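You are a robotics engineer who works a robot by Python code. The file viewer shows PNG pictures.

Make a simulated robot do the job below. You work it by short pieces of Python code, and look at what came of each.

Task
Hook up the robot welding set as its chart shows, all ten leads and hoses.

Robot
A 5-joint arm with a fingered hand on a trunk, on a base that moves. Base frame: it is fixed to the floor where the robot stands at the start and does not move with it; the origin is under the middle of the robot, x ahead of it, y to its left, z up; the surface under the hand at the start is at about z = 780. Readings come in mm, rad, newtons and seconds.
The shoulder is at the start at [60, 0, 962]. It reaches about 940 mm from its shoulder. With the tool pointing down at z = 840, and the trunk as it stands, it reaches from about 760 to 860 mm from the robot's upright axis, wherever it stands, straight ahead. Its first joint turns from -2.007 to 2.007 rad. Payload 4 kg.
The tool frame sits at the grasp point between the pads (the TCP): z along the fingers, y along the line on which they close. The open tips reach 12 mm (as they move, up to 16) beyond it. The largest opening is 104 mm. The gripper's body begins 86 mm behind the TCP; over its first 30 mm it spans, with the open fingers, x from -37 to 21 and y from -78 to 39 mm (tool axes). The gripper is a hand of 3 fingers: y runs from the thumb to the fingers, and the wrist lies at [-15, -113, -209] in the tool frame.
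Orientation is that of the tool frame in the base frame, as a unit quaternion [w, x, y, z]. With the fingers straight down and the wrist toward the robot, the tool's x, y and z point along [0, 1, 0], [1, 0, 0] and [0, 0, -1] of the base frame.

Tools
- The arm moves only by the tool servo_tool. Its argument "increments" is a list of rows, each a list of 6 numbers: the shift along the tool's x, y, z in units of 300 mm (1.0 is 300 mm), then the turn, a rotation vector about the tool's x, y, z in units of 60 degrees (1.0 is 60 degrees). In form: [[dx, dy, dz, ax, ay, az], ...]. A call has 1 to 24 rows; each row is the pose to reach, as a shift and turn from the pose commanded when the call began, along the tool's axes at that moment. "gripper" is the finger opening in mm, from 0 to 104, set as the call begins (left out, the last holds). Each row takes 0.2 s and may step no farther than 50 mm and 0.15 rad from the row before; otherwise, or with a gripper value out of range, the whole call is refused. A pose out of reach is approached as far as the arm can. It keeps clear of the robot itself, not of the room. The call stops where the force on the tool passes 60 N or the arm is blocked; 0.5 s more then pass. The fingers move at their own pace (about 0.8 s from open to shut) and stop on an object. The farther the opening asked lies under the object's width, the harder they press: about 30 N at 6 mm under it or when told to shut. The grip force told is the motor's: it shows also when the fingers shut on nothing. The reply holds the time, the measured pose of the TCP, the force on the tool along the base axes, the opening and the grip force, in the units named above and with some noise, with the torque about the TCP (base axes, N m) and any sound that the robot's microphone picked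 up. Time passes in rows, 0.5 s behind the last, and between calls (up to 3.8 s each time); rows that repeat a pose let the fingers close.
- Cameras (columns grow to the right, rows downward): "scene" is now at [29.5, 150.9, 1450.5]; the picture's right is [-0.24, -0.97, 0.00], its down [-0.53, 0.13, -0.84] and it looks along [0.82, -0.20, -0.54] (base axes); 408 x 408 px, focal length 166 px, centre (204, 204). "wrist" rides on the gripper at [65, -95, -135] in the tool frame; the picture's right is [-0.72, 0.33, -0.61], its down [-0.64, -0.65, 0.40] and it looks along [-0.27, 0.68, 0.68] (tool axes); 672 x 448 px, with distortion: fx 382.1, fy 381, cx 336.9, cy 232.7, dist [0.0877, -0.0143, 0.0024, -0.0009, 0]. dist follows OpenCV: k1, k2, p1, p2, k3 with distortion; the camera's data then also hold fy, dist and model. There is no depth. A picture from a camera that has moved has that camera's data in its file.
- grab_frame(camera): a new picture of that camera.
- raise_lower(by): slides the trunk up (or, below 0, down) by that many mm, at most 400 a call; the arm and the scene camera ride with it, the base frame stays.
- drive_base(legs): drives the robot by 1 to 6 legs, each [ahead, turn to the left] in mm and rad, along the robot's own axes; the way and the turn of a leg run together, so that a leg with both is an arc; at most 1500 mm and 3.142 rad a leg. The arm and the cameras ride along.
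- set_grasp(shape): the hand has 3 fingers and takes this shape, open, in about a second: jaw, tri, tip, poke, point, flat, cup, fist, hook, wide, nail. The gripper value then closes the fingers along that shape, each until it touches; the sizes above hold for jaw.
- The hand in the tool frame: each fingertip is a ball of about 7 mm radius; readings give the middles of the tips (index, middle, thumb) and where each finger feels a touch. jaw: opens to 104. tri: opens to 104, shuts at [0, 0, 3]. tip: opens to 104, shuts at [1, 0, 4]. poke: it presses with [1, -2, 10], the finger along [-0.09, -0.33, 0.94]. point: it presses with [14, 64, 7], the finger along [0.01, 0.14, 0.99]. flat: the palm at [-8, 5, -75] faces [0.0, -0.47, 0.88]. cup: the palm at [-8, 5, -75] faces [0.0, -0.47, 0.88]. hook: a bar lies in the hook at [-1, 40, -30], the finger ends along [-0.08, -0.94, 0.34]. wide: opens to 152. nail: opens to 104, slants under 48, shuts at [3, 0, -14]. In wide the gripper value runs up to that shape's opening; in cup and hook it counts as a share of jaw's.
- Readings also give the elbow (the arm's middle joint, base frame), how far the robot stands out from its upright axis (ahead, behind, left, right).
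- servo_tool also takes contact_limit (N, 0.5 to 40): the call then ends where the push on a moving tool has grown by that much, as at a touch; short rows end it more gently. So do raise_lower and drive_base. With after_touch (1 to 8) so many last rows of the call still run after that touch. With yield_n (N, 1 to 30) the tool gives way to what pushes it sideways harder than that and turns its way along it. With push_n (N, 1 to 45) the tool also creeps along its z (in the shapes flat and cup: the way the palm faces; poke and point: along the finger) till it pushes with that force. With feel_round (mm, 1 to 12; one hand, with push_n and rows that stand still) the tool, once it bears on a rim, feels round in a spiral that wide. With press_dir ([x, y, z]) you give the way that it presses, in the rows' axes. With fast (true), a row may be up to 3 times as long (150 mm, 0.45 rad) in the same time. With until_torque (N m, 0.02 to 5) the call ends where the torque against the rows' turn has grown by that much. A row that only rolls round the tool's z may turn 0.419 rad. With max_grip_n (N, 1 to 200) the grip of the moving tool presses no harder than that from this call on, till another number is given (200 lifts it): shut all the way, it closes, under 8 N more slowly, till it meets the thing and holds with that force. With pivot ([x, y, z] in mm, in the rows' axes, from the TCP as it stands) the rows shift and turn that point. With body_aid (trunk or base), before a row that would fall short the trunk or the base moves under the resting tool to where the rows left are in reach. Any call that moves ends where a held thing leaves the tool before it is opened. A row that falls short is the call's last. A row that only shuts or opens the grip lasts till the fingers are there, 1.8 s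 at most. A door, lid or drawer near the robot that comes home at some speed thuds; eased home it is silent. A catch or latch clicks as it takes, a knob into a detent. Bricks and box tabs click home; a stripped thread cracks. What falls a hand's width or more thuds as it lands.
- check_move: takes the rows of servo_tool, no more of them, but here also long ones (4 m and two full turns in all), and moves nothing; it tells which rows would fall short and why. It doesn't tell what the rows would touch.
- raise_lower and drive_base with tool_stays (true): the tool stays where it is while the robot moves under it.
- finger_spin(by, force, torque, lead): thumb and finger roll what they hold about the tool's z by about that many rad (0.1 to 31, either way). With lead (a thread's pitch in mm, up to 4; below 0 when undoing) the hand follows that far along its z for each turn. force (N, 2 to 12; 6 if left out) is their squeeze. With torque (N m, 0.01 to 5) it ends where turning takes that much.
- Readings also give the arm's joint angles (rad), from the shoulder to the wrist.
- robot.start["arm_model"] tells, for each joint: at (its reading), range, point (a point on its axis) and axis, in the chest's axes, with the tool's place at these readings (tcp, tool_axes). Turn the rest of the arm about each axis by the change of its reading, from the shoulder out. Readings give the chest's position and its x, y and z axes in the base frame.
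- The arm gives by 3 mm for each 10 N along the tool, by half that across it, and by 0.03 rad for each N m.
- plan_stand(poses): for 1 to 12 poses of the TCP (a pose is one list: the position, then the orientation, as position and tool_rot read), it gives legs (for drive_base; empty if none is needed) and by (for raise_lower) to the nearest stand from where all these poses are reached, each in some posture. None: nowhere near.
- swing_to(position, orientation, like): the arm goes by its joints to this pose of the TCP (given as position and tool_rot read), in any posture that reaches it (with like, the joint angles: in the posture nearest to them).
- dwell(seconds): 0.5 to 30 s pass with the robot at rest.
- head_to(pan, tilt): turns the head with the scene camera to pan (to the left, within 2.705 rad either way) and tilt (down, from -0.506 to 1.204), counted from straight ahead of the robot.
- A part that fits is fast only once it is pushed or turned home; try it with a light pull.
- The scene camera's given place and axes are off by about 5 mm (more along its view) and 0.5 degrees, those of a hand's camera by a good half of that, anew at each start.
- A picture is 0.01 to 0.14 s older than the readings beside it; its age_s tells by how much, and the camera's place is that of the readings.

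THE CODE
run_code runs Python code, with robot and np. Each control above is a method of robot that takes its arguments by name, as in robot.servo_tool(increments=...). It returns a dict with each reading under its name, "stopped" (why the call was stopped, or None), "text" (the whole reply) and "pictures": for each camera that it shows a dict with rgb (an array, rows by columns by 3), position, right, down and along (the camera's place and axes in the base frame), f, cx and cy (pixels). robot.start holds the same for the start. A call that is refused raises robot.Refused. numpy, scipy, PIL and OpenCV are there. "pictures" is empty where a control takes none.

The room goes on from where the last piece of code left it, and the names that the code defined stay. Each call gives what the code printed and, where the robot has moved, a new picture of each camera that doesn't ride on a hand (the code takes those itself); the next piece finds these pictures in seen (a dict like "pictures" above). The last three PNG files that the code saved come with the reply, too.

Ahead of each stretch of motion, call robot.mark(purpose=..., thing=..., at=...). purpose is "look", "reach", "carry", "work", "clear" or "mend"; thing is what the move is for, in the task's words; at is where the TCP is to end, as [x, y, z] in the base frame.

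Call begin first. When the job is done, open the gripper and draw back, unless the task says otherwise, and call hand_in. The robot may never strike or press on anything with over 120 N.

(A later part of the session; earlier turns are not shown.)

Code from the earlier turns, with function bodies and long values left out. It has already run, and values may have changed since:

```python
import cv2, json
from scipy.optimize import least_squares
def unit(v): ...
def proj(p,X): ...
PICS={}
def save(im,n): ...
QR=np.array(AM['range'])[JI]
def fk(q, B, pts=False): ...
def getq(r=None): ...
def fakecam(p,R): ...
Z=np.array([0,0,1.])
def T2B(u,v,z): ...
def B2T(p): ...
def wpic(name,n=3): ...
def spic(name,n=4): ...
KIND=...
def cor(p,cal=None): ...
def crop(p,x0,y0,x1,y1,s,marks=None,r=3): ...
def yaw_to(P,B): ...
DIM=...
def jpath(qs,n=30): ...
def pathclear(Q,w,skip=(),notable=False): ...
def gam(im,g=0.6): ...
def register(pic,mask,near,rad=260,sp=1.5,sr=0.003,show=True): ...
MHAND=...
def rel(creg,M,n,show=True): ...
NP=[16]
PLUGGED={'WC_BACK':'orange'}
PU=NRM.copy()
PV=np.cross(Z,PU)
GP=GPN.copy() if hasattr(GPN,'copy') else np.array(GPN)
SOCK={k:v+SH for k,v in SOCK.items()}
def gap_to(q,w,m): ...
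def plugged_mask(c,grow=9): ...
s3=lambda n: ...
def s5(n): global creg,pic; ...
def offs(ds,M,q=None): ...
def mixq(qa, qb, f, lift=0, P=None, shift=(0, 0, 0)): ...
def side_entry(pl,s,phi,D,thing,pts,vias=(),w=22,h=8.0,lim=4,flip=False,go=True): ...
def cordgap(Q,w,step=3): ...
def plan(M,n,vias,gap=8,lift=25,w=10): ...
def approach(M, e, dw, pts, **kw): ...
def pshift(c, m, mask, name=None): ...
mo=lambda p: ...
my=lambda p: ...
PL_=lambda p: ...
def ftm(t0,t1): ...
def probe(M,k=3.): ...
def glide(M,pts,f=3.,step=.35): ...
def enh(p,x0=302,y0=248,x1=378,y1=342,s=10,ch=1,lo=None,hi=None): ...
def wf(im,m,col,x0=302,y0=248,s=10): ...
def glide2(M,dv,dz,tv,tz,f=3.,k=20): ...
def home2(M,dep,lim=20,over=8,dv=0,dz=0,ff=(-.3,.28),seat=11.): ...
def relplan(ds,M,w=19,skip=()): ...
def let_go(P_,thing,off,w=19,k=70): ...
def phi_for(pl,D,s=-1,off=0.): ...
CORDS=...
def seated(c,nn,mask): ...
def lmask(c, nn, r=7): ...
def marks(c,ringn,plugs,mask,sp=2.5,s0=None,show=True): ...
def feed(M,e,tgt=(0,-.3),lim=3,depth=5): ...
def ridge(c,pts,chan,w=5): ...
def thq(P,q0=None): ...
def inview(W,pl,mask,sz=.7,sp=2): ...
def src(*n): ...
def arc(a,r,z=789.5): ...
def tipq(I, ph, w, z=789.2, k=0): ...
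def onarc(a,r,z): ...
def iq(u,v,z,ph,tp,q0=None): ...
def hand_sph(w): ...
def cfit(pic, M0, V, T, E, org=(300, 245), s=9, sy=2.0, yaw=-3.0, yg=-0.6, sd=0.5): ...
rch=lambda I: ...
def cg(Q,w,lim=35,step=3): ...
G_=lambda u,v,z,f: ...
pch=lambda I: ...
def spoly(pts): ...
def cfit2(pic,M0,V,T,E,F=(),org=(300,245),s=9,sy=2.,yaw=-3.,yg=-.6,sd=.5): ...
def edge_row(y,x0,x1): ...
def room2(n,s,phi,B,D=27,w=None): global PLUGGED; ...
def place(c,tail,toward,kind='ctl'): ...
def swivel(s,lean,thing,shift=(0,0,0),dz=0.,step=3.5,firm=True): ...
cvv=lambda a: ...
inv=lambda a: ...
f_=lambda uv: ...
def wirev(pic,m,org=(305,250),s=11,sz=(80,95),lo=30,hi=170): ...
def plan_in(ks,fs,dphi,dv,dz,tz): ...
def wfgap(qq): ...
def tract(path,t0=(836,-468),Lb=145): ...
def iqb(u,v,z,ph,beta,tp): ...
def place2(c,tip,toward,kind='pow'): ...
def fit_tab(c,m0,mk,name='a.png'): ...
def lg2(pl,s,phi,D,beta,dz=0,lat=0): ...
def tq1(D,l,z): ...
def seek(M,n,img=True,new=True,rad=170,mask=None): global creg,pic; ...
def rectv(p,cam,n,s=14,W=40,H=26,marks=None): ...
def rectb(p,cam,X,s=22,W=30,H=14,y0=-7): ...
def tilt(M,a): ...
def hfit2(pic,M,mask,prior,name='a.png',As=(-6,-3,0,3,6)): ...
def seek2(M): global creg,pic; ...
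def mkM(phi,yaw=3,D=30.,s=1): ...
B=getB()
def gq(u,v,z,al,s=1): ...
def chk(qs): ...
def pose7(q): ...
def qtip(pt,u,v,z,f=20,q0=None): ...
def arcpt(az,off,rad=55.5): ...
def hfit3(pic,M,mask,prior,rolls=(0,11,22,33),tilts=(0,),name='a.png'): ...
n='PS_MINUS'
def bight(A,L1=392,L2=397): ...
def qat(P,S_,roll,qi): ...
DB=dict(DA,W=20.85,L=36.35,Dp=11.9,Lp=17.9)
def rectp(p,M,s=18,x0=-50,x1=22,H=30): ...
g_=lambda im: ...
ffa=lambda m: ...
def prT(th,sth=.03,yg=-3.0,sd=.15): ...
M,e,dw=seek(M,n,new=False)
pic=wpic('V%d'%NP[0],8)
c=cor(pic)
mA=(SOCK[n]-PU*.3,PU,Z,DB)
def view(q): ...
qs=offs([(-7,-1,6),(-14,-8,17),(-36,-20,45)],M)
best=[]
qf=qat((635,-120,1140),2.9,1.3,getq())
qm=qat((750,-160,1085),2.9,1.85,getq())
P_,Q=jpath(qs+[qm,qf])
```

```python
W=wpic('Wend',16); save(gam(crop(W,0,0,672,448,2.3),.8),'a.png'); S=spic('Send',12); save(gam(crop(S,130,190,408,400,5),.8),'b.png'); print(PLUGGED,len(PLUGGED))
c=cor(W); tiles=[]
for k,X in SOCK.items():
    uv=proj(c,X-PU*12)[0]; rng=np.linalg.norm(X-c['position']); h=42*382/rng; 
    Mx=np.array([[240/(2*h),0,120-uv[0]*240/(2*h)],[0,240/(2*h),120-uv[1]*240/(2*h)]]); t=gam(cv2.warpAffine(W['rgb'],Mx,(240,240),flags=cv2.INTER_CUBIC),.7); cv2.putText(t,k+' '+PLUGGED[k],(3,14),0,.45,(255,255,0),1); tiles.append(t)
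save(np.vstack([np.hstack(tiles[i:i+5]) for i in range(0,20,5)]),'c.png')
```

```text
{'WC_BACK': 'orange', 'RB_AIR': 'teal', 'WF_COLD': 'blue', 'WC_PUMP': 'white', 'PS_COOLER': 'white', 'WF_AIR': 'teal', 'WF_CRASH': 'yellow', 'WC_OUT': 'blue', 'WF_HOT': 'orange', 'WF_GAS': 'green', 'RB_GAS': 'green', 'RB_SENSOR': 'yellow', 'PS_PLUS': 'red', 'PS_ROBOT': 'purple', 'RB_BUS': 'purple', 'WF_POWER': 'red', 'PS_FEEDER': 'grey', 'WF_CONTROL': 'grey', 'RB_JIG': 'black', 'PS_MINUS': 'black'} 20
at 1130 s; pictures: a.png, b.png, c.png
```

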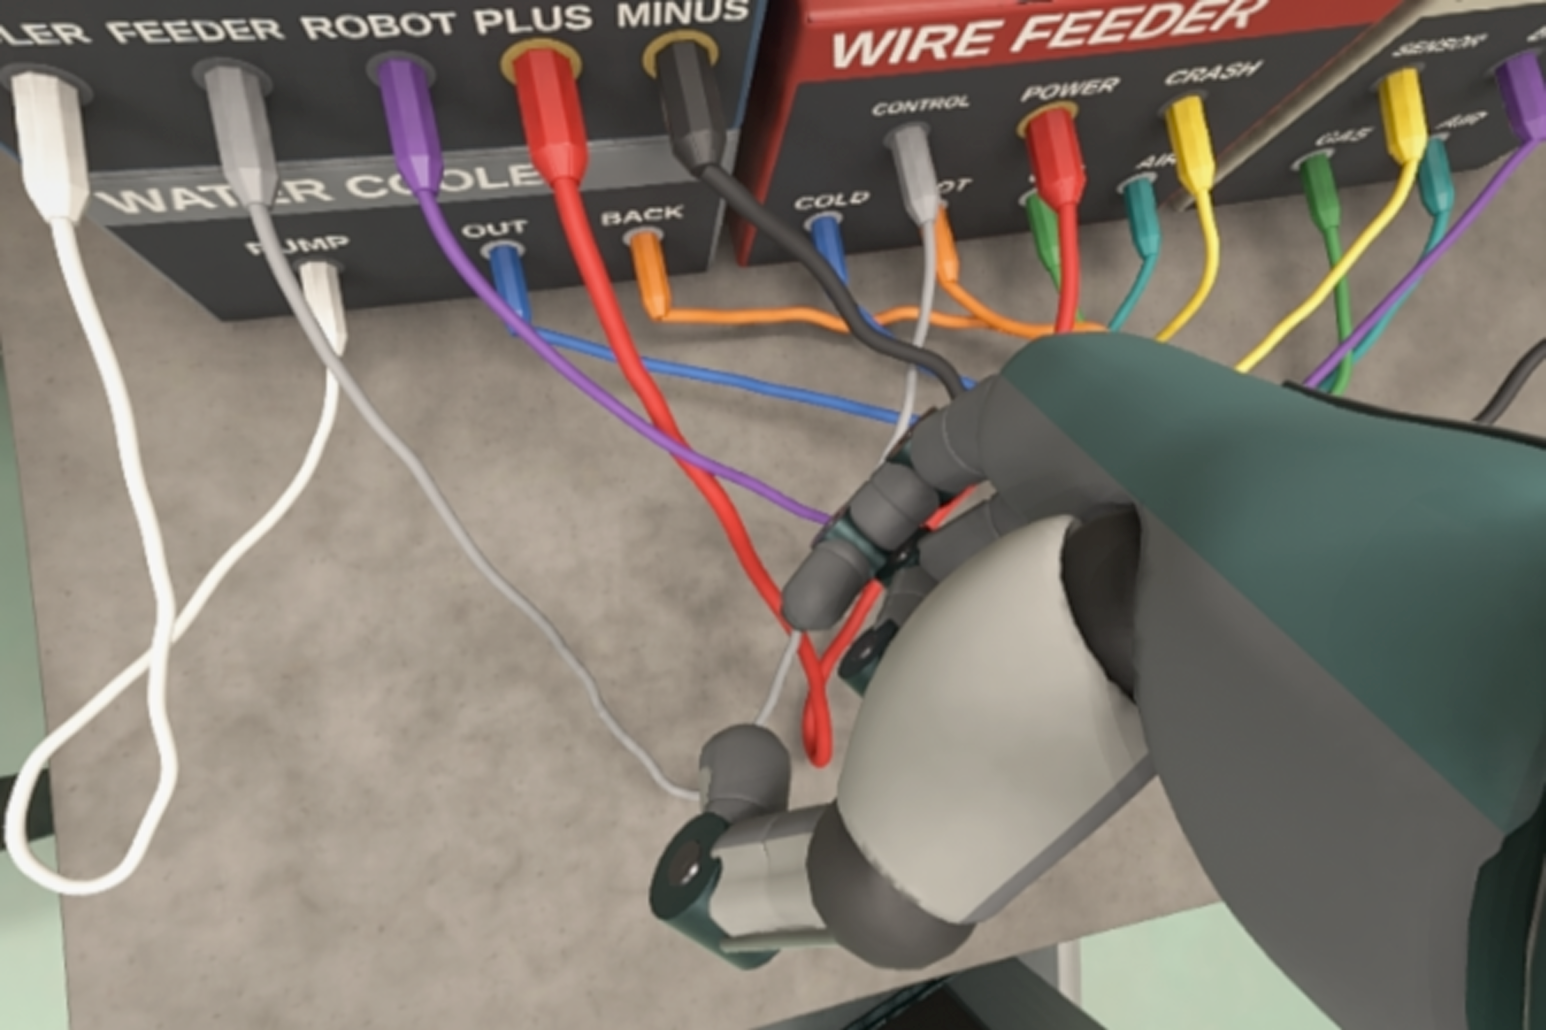

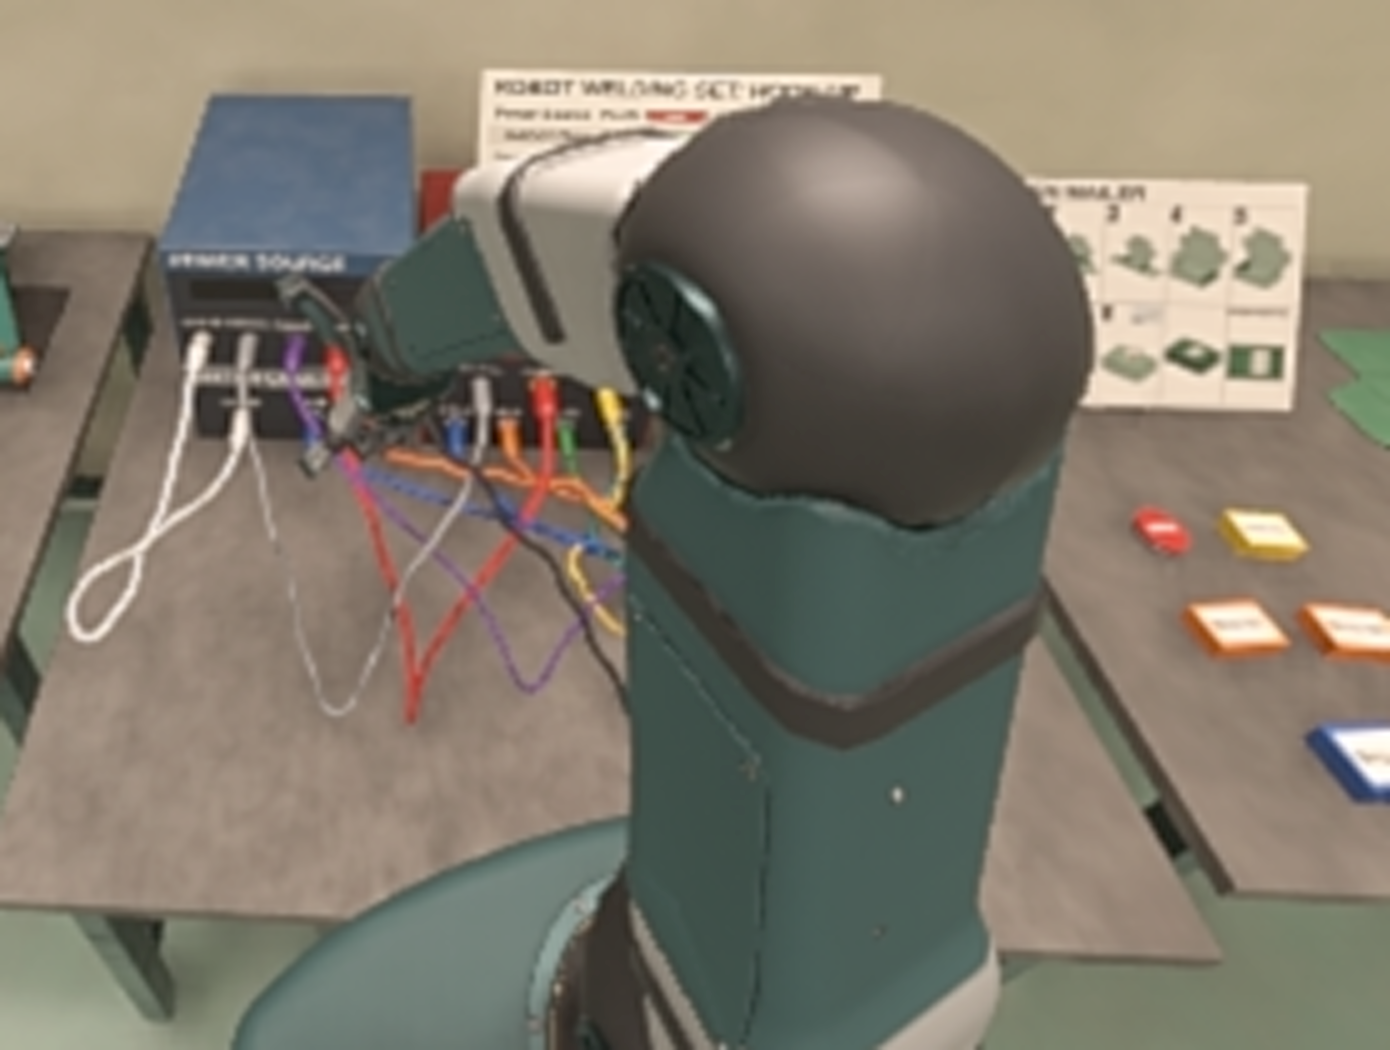

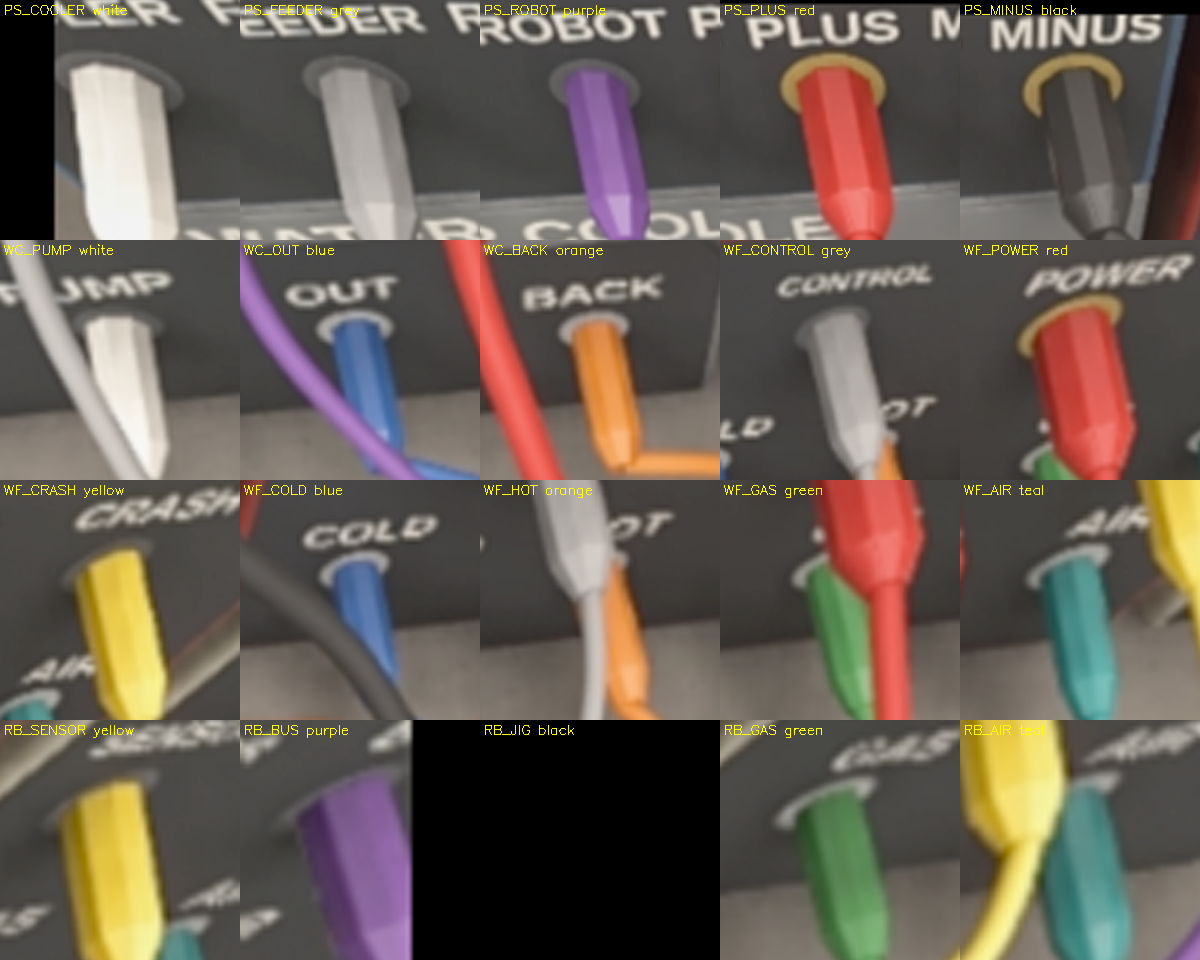

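```python
def seat_tiles(Wp,keys,c):
    tiles=[]
    for k in keys:
        X=SOCK[k]; D=DIM[KIND[k]]; vz=unit(X-PU*22-c['position']); e2=unit(-PU+vz*(PU@vz)); e1=np.cross(e2,vz); s=4; O=X-PU*22
        xs=(np.arange(200)+.5)/s-25; ys=(np.arange(260)+.5)/s-32; P=O+xs[None,:,None]*e1+ys[:,None,None]*e2
        uv=proj(c,P.reshape(-1,3)).reshape(260,200,2).astype(np.float32); t=gam(cv2.remap(Wp['rgb'],uv[...,0],uv[...,1],cv2.INTER_CUBIC),.7).copy()
        def to(Q):
            d=Q-c['position']; Y=c['position']+d*(((O-c['position'])@vz)/(d@vz))[:,None]-O; return np.stack([(Y@e1+25)*s,(Y@e2+32)*s],1)
        a=np.linspace(0,6.28,24); ci=np.cos(a)[:,None]*PV+np.sin(a)[:,None]*Z
        for Q in (X+ci*D['W']/2*1.03,X-PU*(D['L']+D['Lt'])+ci*D['Wr']/2):
            for q in to(Q): cv2.circle(t,(int(q[0]),int(q[1])),1,(0,255,255),-1)
        cv2.putText(t,k,(3,14),0,.45,(255,255,0),1); tiles.append(t)
    return tiles
creg=register(W,(MHAND*plugged_mask(c)).astype(np.float32) if MHAND.dtype!=np.uint8 else (MHAND*plugged_mask(c)).astype(np.uint8),SOCK['WF_CONTROL'],rad=450)
T=seat_tiles(W,[k for k in SOCK if k!='RB_JIG'],creg); T+=seat_tiles(PICS['Wk33'],['RB_JIG'],cor(PICS['Wk33']))
save(np.vstack([np.hstack(T[i:i+7]+[np.zeros_like(T[0])]*(7-len(T[i:i+7]))) for i in range(0,20,7)]),'a.png')
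save(np.hstack([gam(crop(PICS[k],270,250,330,310,8),.7) for k in ('Sx44','Sx45')]),'b.png')
# best stored view of the chart
Xc=T2B(935,-470,1130); sc=[]
for k,p in PICS.items():
    if 'rgb' not in p or 'position' not in p: continue
    try: uv=proj(p,[T2B(935,-290,1130),T2B(935,-650,1130),T2B(915,-470,1020),T2B(950,-470,1240)])
    except Exception: continue
    h,w_=p['rgb'].shape[:2]
    if (Xc-p['position'])@p['along']>100 and np.all((uv>0)&(uv<[w_,h])): sc.append((np.linalg.norm(uv[0]-uv[1])*np.linalg.norm(uv[2]-uv[3]),k))
sc.sort(reverse=True); print(sc[:5]); p=PICS[sc[0][1]]; uv=proj(p,Xc)[0].astype(int); h,w_=p['rgb'].shape[:2]; m_=int(np.sqrt(sc[0][0])*.9)
save(crop(p,max(0,uv[0]-m_),max(0,uv[1]-m_),min(w_,uv[0]+m_),min(h,uv[1]+m_),max(2,int(600/m_))),'c.png')
```

```text
reg [0.6 0.1 1.7] [ 0.09 -0.   -0.07] sd [0. 0. 0.] 22327 5.7
[(np.float64(50709.35475186016), 'W1'), (np.float64(2407.1125834369886), 'S7'), (np.float64(2236.1403428195554), 'Sx19'), (np.float64(2235.318838567806), 'Sx5'), (np.float64(2235.1765504539335), 'Sx27')]
at 1130 s; pictures: a.png, b.png, c.png
```

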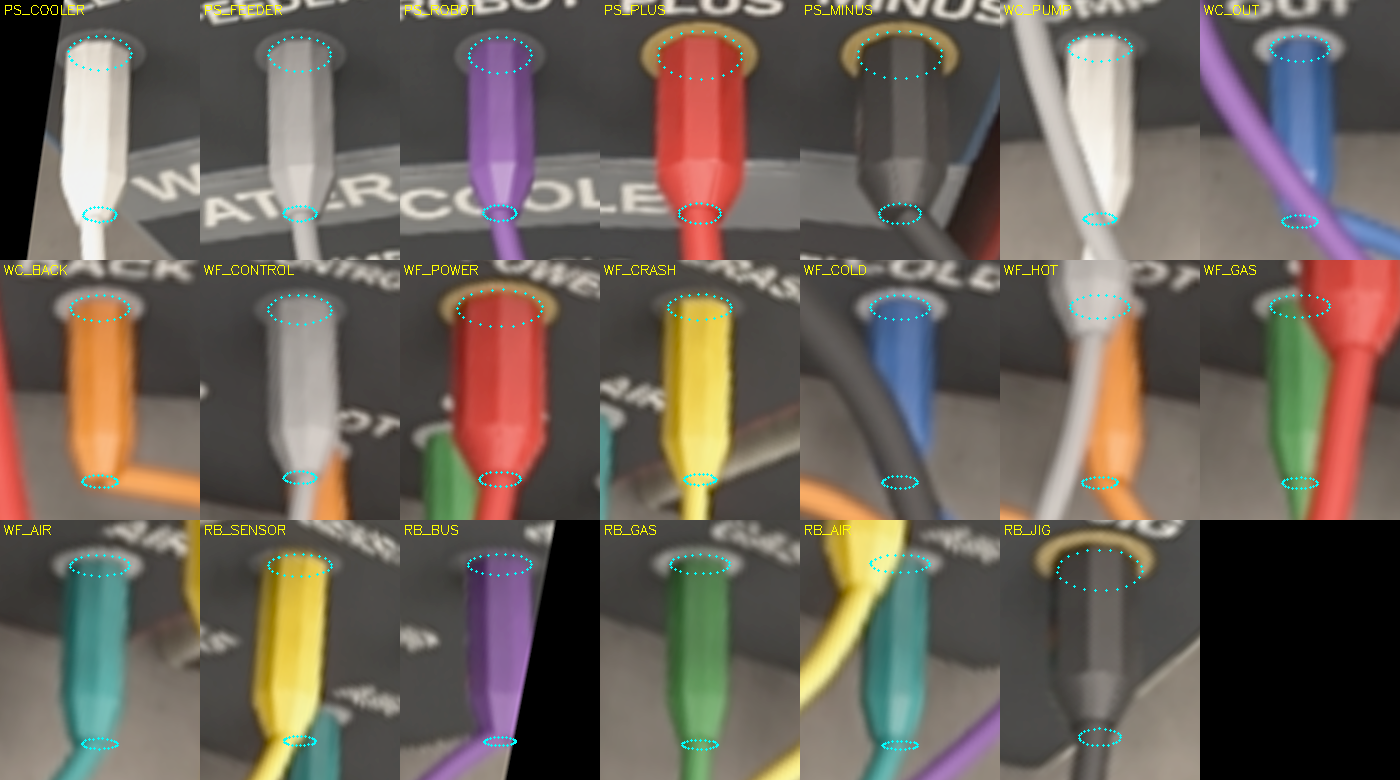

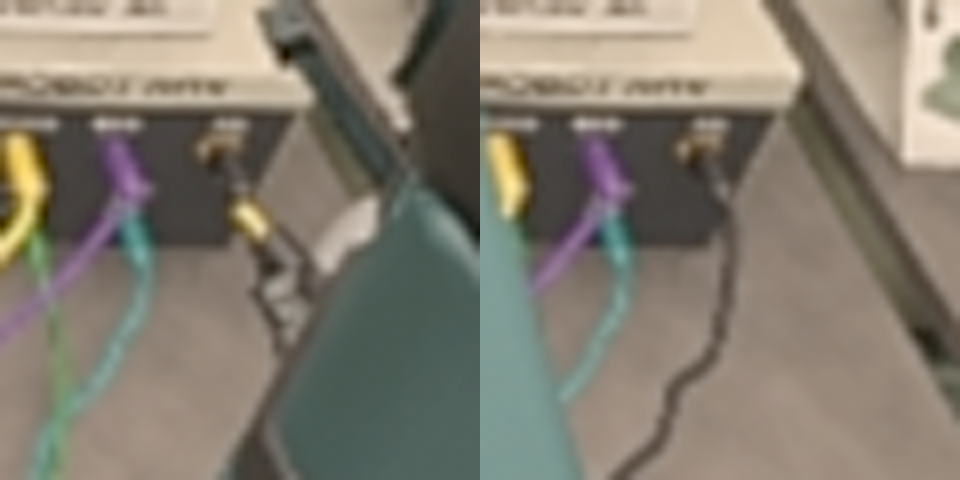

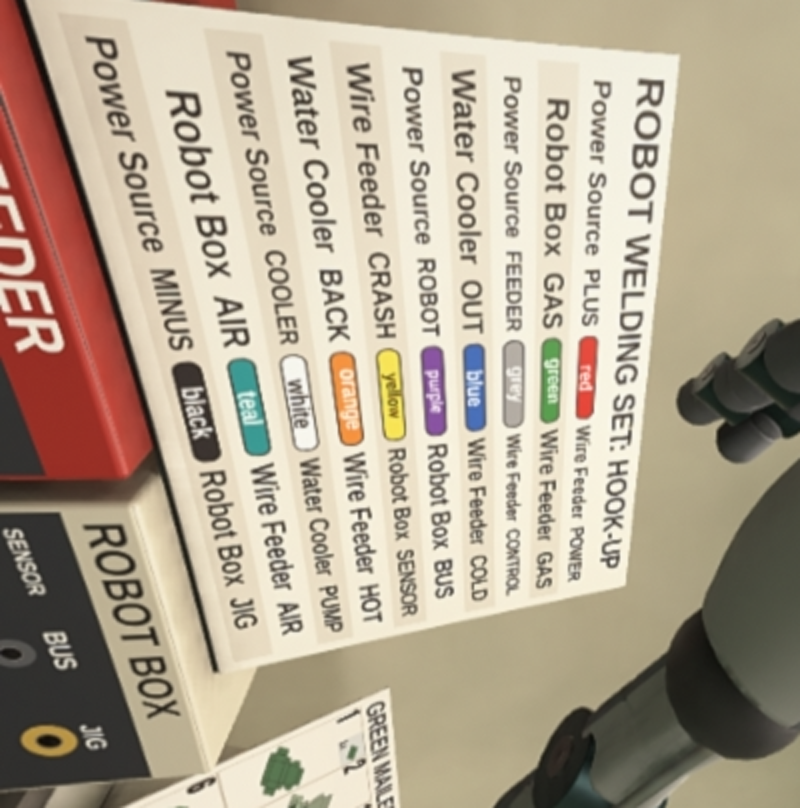

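Request:
hand_in()

```text
Handed in.
```

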